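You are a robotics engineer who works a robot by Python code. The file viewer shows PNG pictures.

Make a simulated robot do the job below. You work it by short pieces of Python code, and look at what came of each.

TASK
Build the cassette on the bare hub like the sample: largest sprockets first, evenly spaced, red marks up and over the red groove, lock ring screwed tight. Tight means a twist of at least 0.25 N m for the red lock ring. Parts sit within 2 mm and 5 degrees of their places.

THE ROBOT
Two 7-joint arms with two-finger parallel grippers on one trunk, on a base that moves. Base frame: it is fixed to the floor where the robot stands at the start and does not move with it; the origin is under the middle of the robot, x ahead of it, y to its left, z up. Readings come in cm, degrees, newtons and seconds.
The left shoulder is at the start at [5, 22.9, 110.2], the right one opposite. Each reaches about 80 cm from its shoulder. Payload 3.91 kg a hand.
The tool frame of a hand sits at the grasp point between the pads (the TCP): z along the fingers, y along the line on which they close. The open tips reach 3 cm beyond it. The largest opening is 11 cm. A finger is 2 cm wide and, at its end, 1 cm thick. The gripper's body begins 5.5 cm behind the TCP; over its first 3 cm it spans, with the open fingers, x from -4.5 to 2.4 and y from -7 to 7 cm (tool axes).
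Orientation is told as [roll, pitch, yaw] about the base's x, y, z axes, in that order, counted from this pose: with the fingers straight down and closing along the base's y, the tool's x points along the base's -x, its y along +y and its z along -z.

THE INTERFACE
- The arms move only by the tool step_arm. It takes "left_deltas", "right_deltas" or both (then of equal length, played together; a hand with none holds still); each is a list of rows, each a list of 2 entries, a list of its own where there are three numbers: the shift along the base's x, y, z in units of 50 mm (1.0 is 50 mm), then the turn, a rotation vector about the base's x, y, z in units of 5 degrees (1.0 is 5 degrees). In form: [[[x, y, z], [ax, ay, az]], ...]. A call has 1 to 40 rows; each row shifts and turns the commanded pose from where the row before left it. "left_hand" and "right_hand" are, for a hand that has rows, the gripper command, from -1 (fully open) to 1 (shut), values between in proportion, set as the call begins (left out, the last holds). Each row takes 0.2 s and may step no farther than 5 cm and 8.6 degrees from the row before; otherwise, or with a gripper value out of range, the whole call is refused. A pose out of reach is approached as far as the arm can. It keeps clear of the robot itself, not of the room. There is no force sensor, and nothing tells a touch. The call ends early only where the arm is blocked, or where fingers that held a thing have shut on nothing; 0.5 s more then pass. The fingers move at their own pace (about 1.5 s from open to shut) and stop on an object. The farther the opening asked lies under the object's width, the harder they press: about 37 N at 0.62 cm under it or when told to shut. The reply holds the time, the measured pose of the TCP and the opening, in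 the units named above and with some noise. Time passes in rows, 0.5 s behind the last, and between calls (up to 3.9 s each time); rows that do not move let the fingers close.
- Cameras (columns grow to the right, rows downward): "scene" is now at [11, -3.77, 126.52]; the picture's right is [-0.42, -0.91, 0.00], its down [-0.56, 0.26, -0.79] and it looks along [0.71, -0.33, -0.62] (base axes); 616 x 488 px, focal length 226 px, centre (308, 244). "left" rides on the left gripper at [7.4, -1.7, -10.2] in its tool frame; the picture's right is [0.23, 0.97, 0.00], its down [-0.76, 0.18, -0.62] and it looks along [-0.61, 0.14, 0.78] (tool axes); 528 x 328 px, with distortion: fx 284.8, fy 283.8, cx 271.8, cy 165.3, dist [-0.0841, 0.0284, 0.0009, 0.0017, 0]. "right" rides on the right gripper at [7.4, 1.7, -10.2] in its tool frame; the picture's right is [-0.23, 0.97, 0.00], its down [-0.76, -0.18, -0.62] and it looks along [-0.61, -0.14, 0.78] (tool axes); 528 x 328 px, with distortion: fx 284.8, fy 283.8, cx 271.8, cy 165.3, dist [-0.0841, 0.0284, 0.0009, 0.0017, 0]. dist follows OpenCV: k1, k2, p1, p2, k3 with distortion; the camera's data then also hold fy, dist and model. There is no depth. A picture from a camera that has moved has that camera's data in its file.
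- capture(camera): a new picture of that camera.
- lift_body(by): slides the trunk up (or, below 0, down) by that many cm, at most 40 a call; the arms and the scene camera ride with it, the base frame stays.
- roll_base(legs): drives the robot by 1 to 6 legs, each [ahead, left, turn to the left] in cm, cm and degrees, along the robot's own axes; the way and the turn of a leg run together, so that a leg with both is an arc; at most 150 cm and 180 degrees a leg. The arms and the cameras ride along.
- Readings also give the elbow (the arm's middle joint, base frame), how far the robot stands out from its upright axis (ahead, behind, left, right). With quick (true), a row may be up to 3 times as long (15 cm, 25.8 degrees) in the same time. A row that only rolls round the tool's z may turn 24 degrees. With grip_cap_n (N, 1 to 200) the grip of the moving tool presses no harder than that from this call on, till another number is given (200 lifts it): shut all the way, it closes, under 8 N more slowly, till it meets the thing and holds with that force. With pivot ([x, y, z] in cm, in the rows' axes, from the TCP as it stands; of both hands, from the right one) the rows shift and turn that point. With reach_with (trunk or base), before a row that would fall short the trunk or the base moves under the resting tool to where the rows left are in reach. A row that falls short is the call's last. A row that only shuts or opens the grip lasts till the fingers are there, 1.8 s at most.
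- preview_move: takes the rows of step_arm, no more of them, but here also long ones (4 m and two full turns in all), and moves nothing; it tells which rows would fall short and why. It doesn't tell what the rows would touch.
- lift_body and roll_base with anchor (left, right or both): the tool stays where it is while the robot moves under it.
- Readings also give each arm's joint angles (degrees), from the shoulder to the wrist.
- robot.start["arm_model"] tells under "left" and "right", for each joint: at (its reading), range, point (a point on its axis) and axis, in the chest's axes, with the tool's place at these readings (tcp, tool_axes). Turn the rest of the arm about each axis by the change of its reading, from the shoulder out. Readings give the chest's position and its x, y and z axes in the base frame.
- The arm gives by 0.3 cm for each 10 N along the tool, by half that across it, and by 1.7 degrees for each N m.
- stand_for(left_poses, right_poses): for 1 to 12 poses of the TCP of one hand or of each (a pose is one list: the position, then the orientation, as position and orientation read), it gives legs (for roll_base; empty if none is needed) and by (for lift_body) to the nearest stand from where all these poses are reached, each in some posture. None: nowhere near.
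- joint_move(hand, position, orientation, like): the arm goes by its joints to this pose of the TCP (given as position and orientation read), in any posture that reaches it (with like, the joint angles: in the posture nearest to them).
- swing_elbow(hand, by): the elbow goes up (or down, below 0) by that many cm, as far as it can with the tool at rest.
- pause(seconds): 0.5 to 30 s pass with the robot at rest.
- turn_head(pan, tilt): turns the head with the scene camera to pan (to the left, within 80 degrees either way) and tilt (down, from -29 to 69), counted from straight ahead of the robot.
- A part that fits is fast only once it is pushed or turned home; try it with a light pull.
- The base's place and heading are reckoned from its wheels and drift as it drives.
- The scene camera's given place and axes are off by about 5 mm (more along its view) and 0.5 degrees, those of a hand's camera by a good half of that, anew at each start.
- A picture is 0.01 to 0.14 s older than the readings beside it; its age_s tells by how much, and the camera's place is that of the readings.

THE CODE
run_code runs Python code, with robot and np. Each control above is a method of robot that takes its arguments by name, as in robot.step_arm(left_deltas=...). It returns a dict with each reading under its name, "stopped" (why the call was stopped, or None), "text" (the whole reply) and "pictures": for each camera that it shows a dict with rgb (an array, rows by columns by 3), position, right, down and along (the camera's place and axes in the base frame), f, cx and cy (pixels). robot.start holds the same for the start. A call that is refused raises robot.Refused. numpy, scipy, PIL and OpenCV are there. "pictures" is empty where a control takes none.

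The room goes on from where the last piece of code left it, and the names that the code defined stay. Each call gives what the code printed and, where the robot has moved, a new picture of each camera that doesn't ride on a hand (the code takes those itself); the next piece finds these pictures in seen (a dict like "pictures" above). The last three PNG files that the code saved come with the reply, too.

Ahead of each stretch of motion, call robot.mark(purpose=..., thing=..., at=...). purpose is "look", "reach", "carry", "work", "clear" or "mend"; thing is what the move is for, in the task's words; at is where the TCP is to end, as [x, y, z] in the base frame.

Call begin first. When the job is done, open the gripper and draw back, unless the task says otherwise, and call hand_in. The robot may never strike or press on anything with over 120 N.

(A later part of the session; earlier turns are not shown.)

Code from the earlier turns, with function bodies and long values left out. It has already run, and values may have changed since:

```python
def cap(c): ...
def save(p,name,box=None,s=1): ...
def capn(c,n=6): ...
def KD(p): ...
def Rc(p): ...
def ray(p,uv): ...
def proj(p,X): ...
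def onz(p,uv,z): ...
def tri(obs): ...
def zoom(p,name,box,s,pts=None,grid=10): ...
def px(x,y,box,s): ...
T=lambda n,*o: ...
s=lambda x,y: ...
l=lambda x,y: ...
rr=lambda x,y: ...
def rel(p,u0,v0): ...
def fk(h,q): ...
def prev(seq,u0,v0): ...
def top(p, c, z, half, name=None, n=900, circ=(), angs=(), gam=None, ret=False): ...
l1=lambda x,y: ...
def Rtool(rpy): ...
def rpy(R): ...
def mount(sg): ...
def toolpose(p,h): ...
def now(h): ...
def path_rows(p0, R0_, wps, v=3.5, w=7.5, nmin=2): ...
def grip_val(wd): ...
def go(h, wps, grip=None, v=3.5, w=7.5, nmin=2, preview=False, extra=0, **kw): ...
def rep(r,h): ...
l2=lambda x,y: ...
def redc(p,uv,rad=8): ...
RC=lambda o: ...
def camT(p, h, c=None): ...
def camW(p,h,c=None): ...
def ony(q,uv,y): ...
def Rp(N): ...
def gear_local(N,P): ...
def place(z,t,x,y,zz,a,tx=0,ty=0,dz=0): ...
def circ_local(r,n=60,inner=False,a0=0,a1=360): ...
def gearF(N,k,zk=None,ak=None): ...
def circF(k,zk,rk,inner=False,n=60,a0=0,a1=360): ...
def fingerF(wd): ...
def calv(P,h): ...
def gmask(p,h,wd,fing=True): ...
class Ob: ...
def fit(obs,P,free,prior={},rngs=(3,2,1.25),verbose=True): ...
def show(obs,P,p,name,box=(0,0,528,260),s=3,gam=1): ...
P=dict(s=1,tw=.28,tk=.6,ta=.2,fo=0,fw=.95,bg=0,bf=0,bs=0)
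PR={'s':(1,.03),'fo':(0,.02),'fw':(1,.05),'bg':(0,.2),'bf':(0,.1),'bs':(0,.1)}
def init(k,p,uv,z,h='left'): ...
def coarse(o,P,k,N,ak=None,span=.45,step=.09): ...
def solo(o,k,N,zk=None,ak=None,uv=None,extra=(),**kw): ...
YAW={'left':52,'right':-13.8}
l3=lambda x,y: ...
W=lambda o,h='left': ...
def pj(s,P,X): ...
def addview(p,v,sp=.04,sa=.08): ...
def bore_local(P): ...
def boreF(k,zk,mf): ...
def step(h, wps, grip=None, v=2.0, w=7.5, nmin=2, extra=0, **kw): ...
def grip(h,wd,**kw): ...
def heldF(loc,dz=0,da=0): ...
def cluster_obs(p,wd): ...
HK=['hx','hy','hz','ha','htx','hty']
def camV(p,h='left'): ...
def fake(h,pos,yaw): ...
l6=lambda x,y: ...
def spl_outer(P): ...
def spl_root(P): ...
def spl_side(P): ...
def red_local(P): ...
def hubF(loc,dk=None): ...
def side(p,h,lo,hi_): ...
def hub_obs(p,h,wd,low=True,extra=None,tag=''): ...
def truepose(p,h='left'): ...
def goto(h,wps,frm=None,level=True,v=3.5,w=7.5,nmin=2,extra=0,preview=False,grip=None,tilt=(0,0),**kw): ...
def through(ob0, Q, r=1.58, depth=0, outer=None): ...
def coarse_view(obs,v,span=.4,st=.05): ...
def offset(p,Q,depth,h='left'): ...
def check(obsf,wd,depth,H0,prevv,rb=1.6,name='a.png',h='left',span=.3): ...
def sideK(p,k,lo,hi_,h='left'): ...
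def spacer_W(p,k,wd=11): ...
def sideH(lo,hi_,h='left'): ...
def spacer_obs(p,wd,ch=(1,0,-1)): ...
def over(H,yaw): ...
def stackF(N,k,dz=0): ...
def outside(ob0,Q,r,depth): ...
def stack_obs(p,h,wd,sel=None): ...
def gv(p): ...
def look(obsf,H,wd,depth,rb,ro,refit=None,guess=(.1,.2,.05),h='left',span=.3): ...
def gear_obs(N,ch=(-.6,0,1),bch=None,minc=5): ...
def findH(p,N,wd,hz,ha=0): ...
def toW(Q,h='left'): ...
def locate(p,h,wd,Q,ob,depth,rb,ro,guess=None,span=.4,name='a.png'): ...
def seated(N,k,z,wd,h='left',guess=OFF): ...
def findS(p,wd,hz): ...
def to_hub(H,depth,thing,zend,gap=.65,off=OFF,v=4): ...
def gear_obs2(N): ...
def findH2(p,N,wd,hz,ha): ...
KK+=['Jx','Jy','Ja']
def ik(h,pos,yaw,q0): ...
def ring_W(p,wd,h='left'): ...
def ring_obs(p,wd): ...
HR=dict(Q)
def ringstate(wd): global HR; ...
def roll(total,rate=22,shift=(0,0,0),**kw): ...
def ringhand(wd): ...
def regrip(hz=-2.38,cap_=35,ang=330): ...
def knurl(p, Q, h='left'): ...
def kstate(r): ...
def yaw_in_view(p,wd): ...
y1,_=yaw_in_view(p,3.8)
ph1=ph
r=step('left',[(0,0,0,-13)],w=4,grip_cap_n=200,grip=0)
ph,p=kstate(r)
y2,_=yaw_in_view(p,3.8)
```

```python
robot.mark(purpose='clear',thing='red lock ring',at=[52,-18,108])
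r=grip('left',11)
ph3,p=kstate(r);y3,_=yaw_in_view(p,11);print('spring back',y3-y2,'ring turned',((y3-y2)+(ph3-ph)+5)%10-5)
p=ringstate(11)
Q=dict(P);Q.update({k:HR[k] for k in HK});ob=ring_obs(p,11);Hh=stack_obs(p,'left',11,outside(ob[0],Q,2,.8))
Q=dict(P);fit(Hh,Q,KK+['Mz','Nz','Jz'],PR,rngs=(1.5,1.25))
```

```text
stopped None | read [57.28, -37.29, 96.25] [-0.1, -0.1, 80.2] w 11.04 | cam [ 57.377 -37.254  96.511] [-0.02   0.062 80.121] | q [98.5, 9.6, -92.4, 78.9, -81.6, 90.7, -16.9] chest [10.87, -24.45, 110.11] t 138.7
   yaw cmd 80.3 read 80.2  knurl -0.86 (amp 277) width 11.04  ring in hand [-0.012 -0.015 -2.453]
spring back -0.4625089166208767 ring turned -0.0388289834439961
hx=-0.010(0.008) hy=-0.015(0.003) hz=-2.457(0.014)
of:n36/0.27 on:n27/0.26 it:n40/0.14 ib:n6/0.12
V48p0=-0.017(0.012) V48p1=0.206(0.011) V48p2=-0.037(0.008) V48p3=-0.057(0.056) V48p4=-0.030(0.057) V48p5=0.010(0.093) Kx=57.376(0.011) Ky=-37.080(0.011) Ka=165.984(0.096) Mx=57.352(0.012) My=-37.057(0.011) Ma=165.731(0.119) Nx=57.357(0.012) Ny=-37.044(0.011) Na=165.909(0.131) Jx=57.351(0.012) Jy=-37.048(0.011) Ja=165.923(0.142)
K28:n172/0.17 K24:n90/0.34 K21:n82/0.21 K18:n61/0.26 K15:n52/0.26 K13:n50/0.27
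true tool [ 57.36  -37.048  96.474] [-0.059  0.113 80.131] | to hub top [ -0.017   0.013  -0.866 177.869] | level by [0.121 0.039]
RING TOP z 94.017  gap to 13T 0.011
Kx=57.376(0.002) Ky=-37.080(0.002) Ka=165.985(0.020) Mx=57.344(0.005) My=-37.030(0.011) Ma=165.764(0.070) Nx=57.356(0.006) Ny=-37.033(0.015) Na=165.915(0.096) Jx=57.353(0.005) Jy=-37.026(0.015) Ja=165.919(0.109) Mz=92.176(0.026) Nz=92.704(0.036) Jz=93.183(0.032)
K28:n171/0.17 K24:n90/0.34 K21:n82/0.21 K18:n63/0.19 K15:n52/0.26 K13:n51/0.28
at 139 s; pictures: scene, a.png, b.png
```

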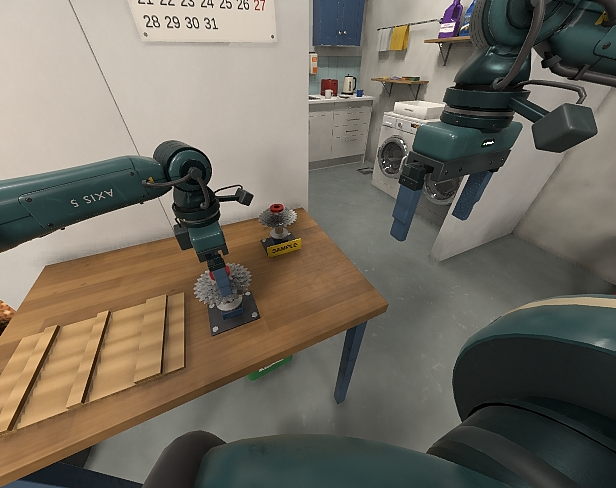

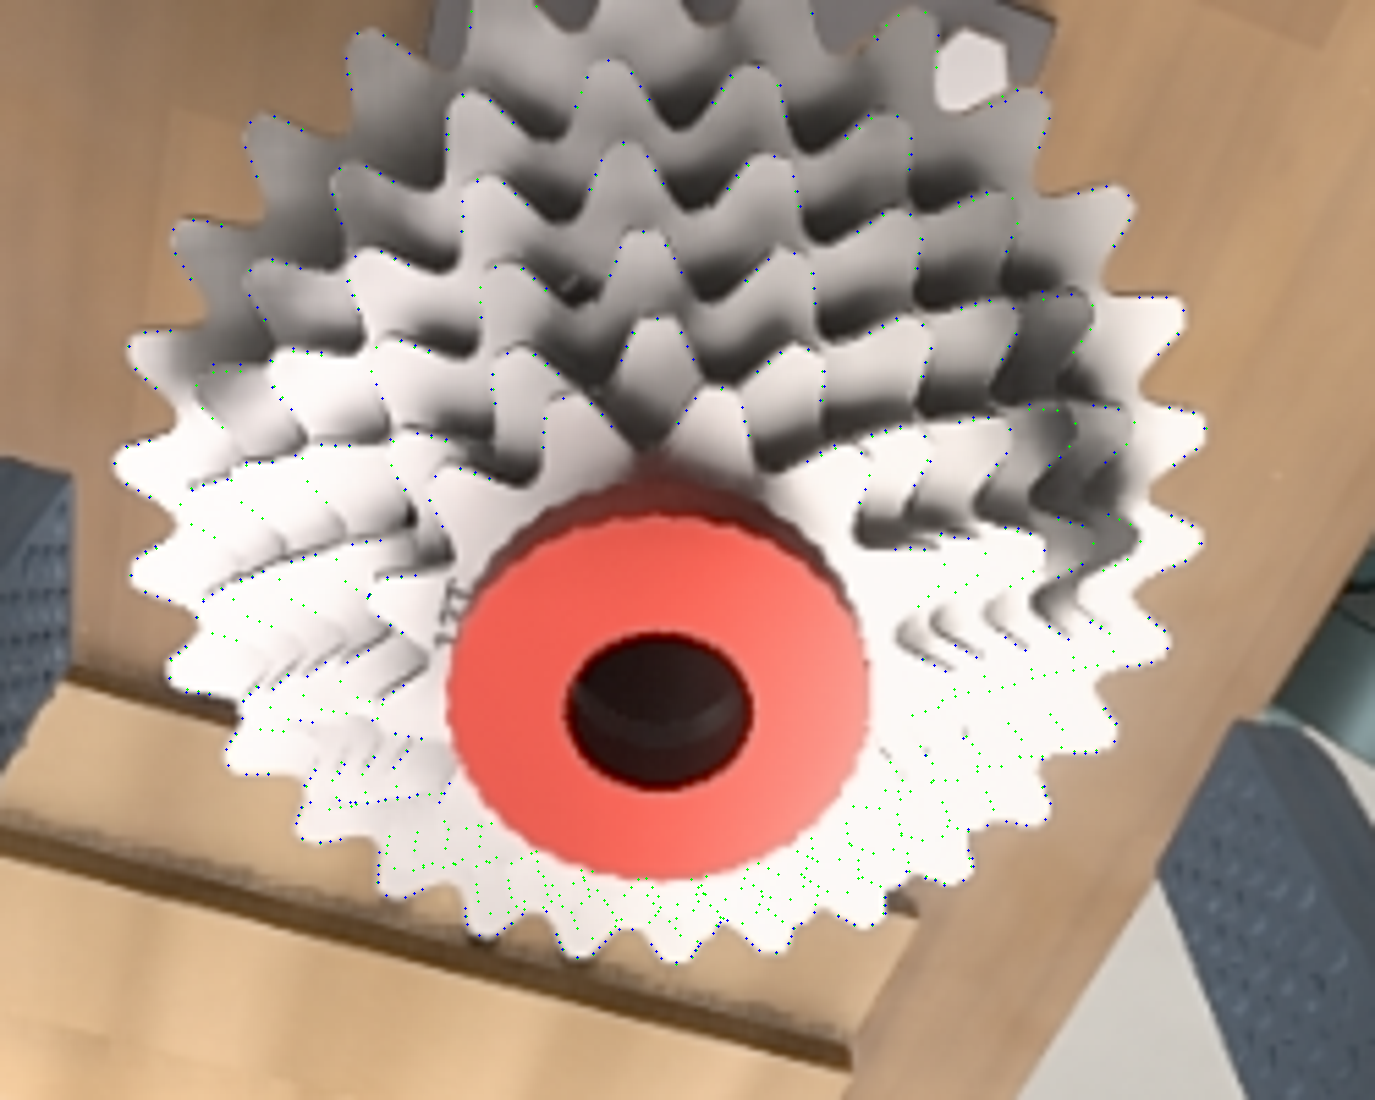

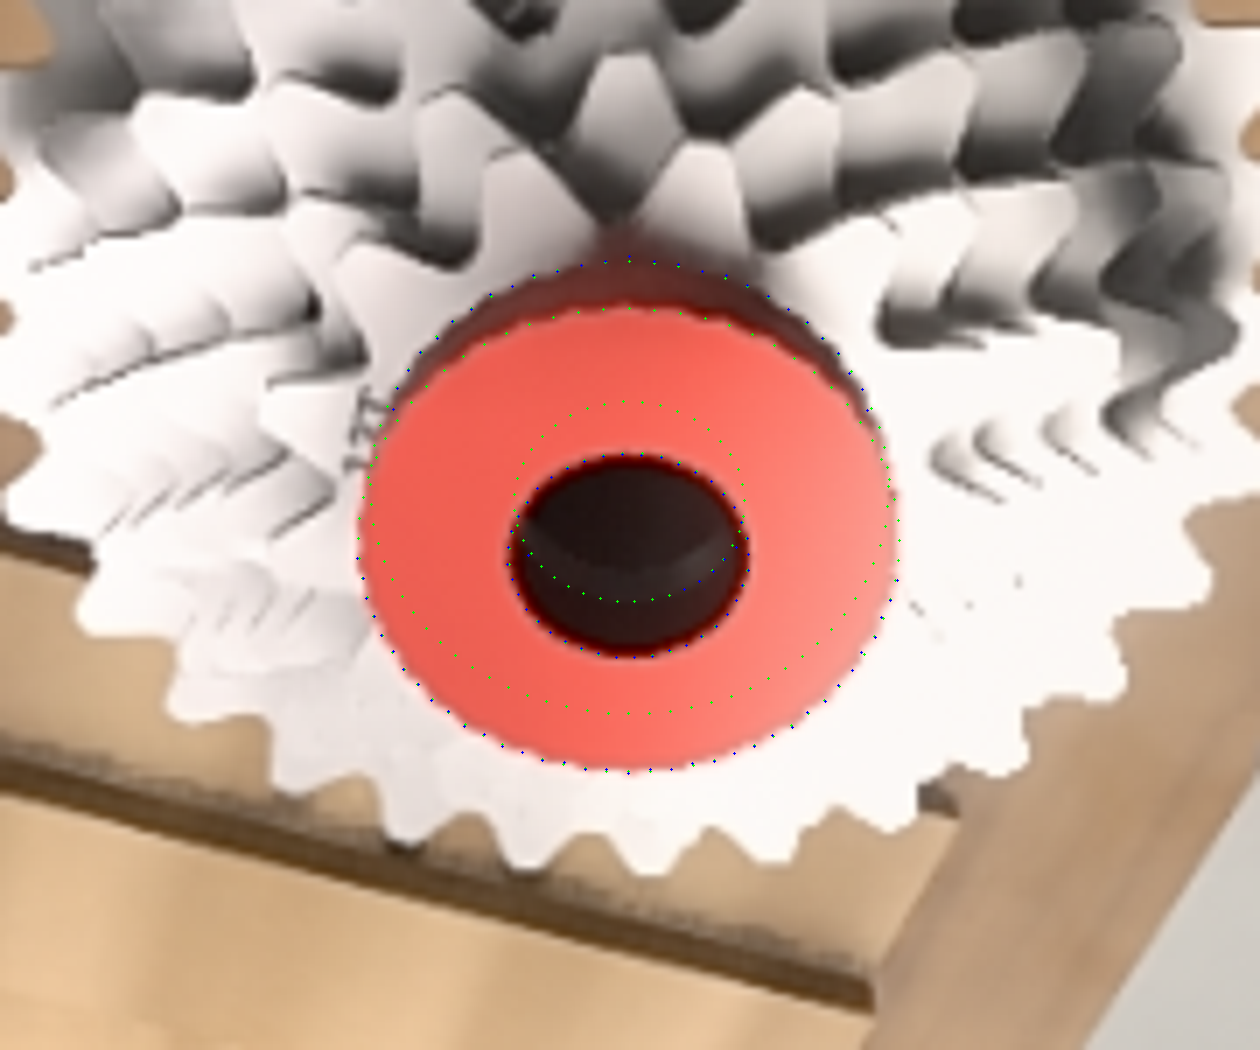

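```python
robot.mark(purpose='clear', thing='red lock ring', at=[52,-18,108])
t,R=now('left'); print(t)
goto('left',[(t[0],t[1],101,80.2),(52,-18,108,80.2)],level=False)
print(now('left')[0])
zoom(capn('scene'),'a.png',(185,195,330,340),8)
```

```text
[ 57.377 -37.254  96.511]
stopped None | read [51.98, -17.99, 107.75] [-0.1, 0.1, 80.2] w 11.04 | cam [ 51.891 -17.92  107.957] [-0.118  0.304 80.091] | q [110.4, 43.8, -82.3, 111.0, -67.9, 104.4, -15.0] chest [10.87, -24.45, 110.1] t 140.9
[ 51.891 -17.92  107.957]
at 141 s; pictures: scene, a.png
```

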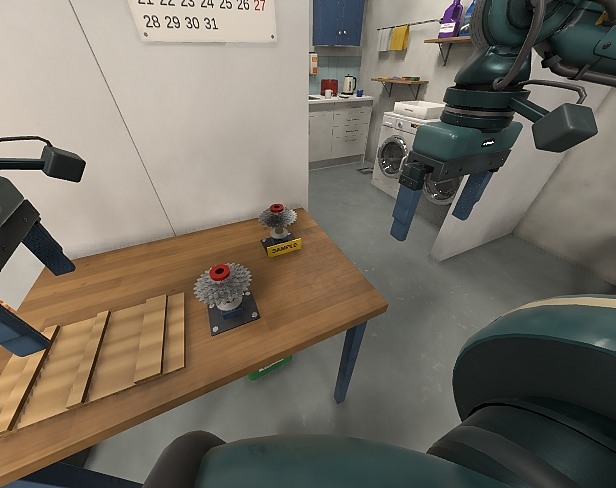

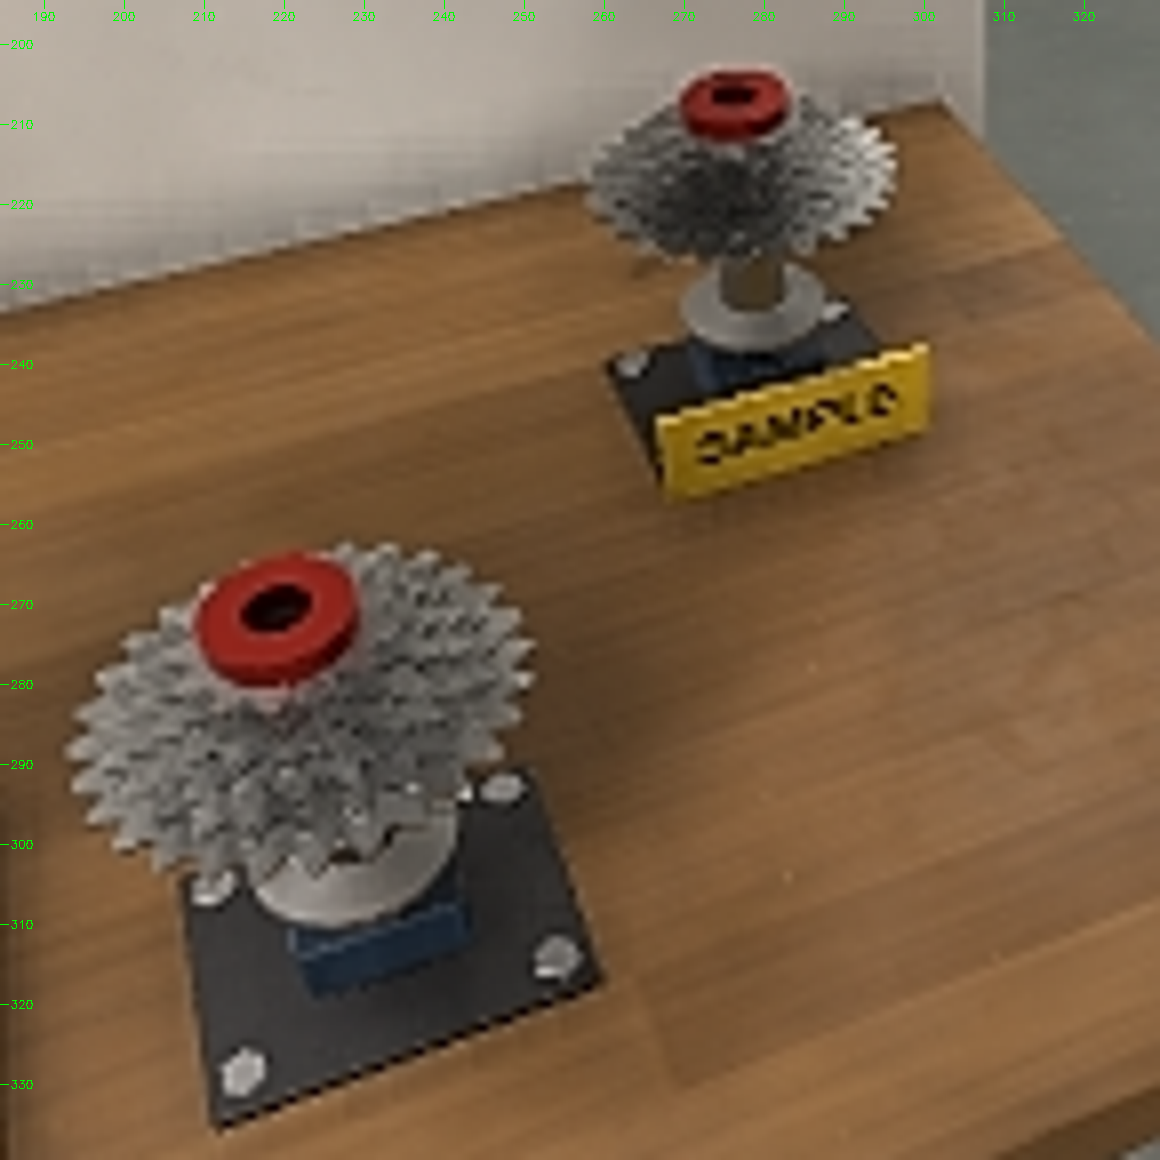

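Request:
hand_in()

```text
Handed in.
```

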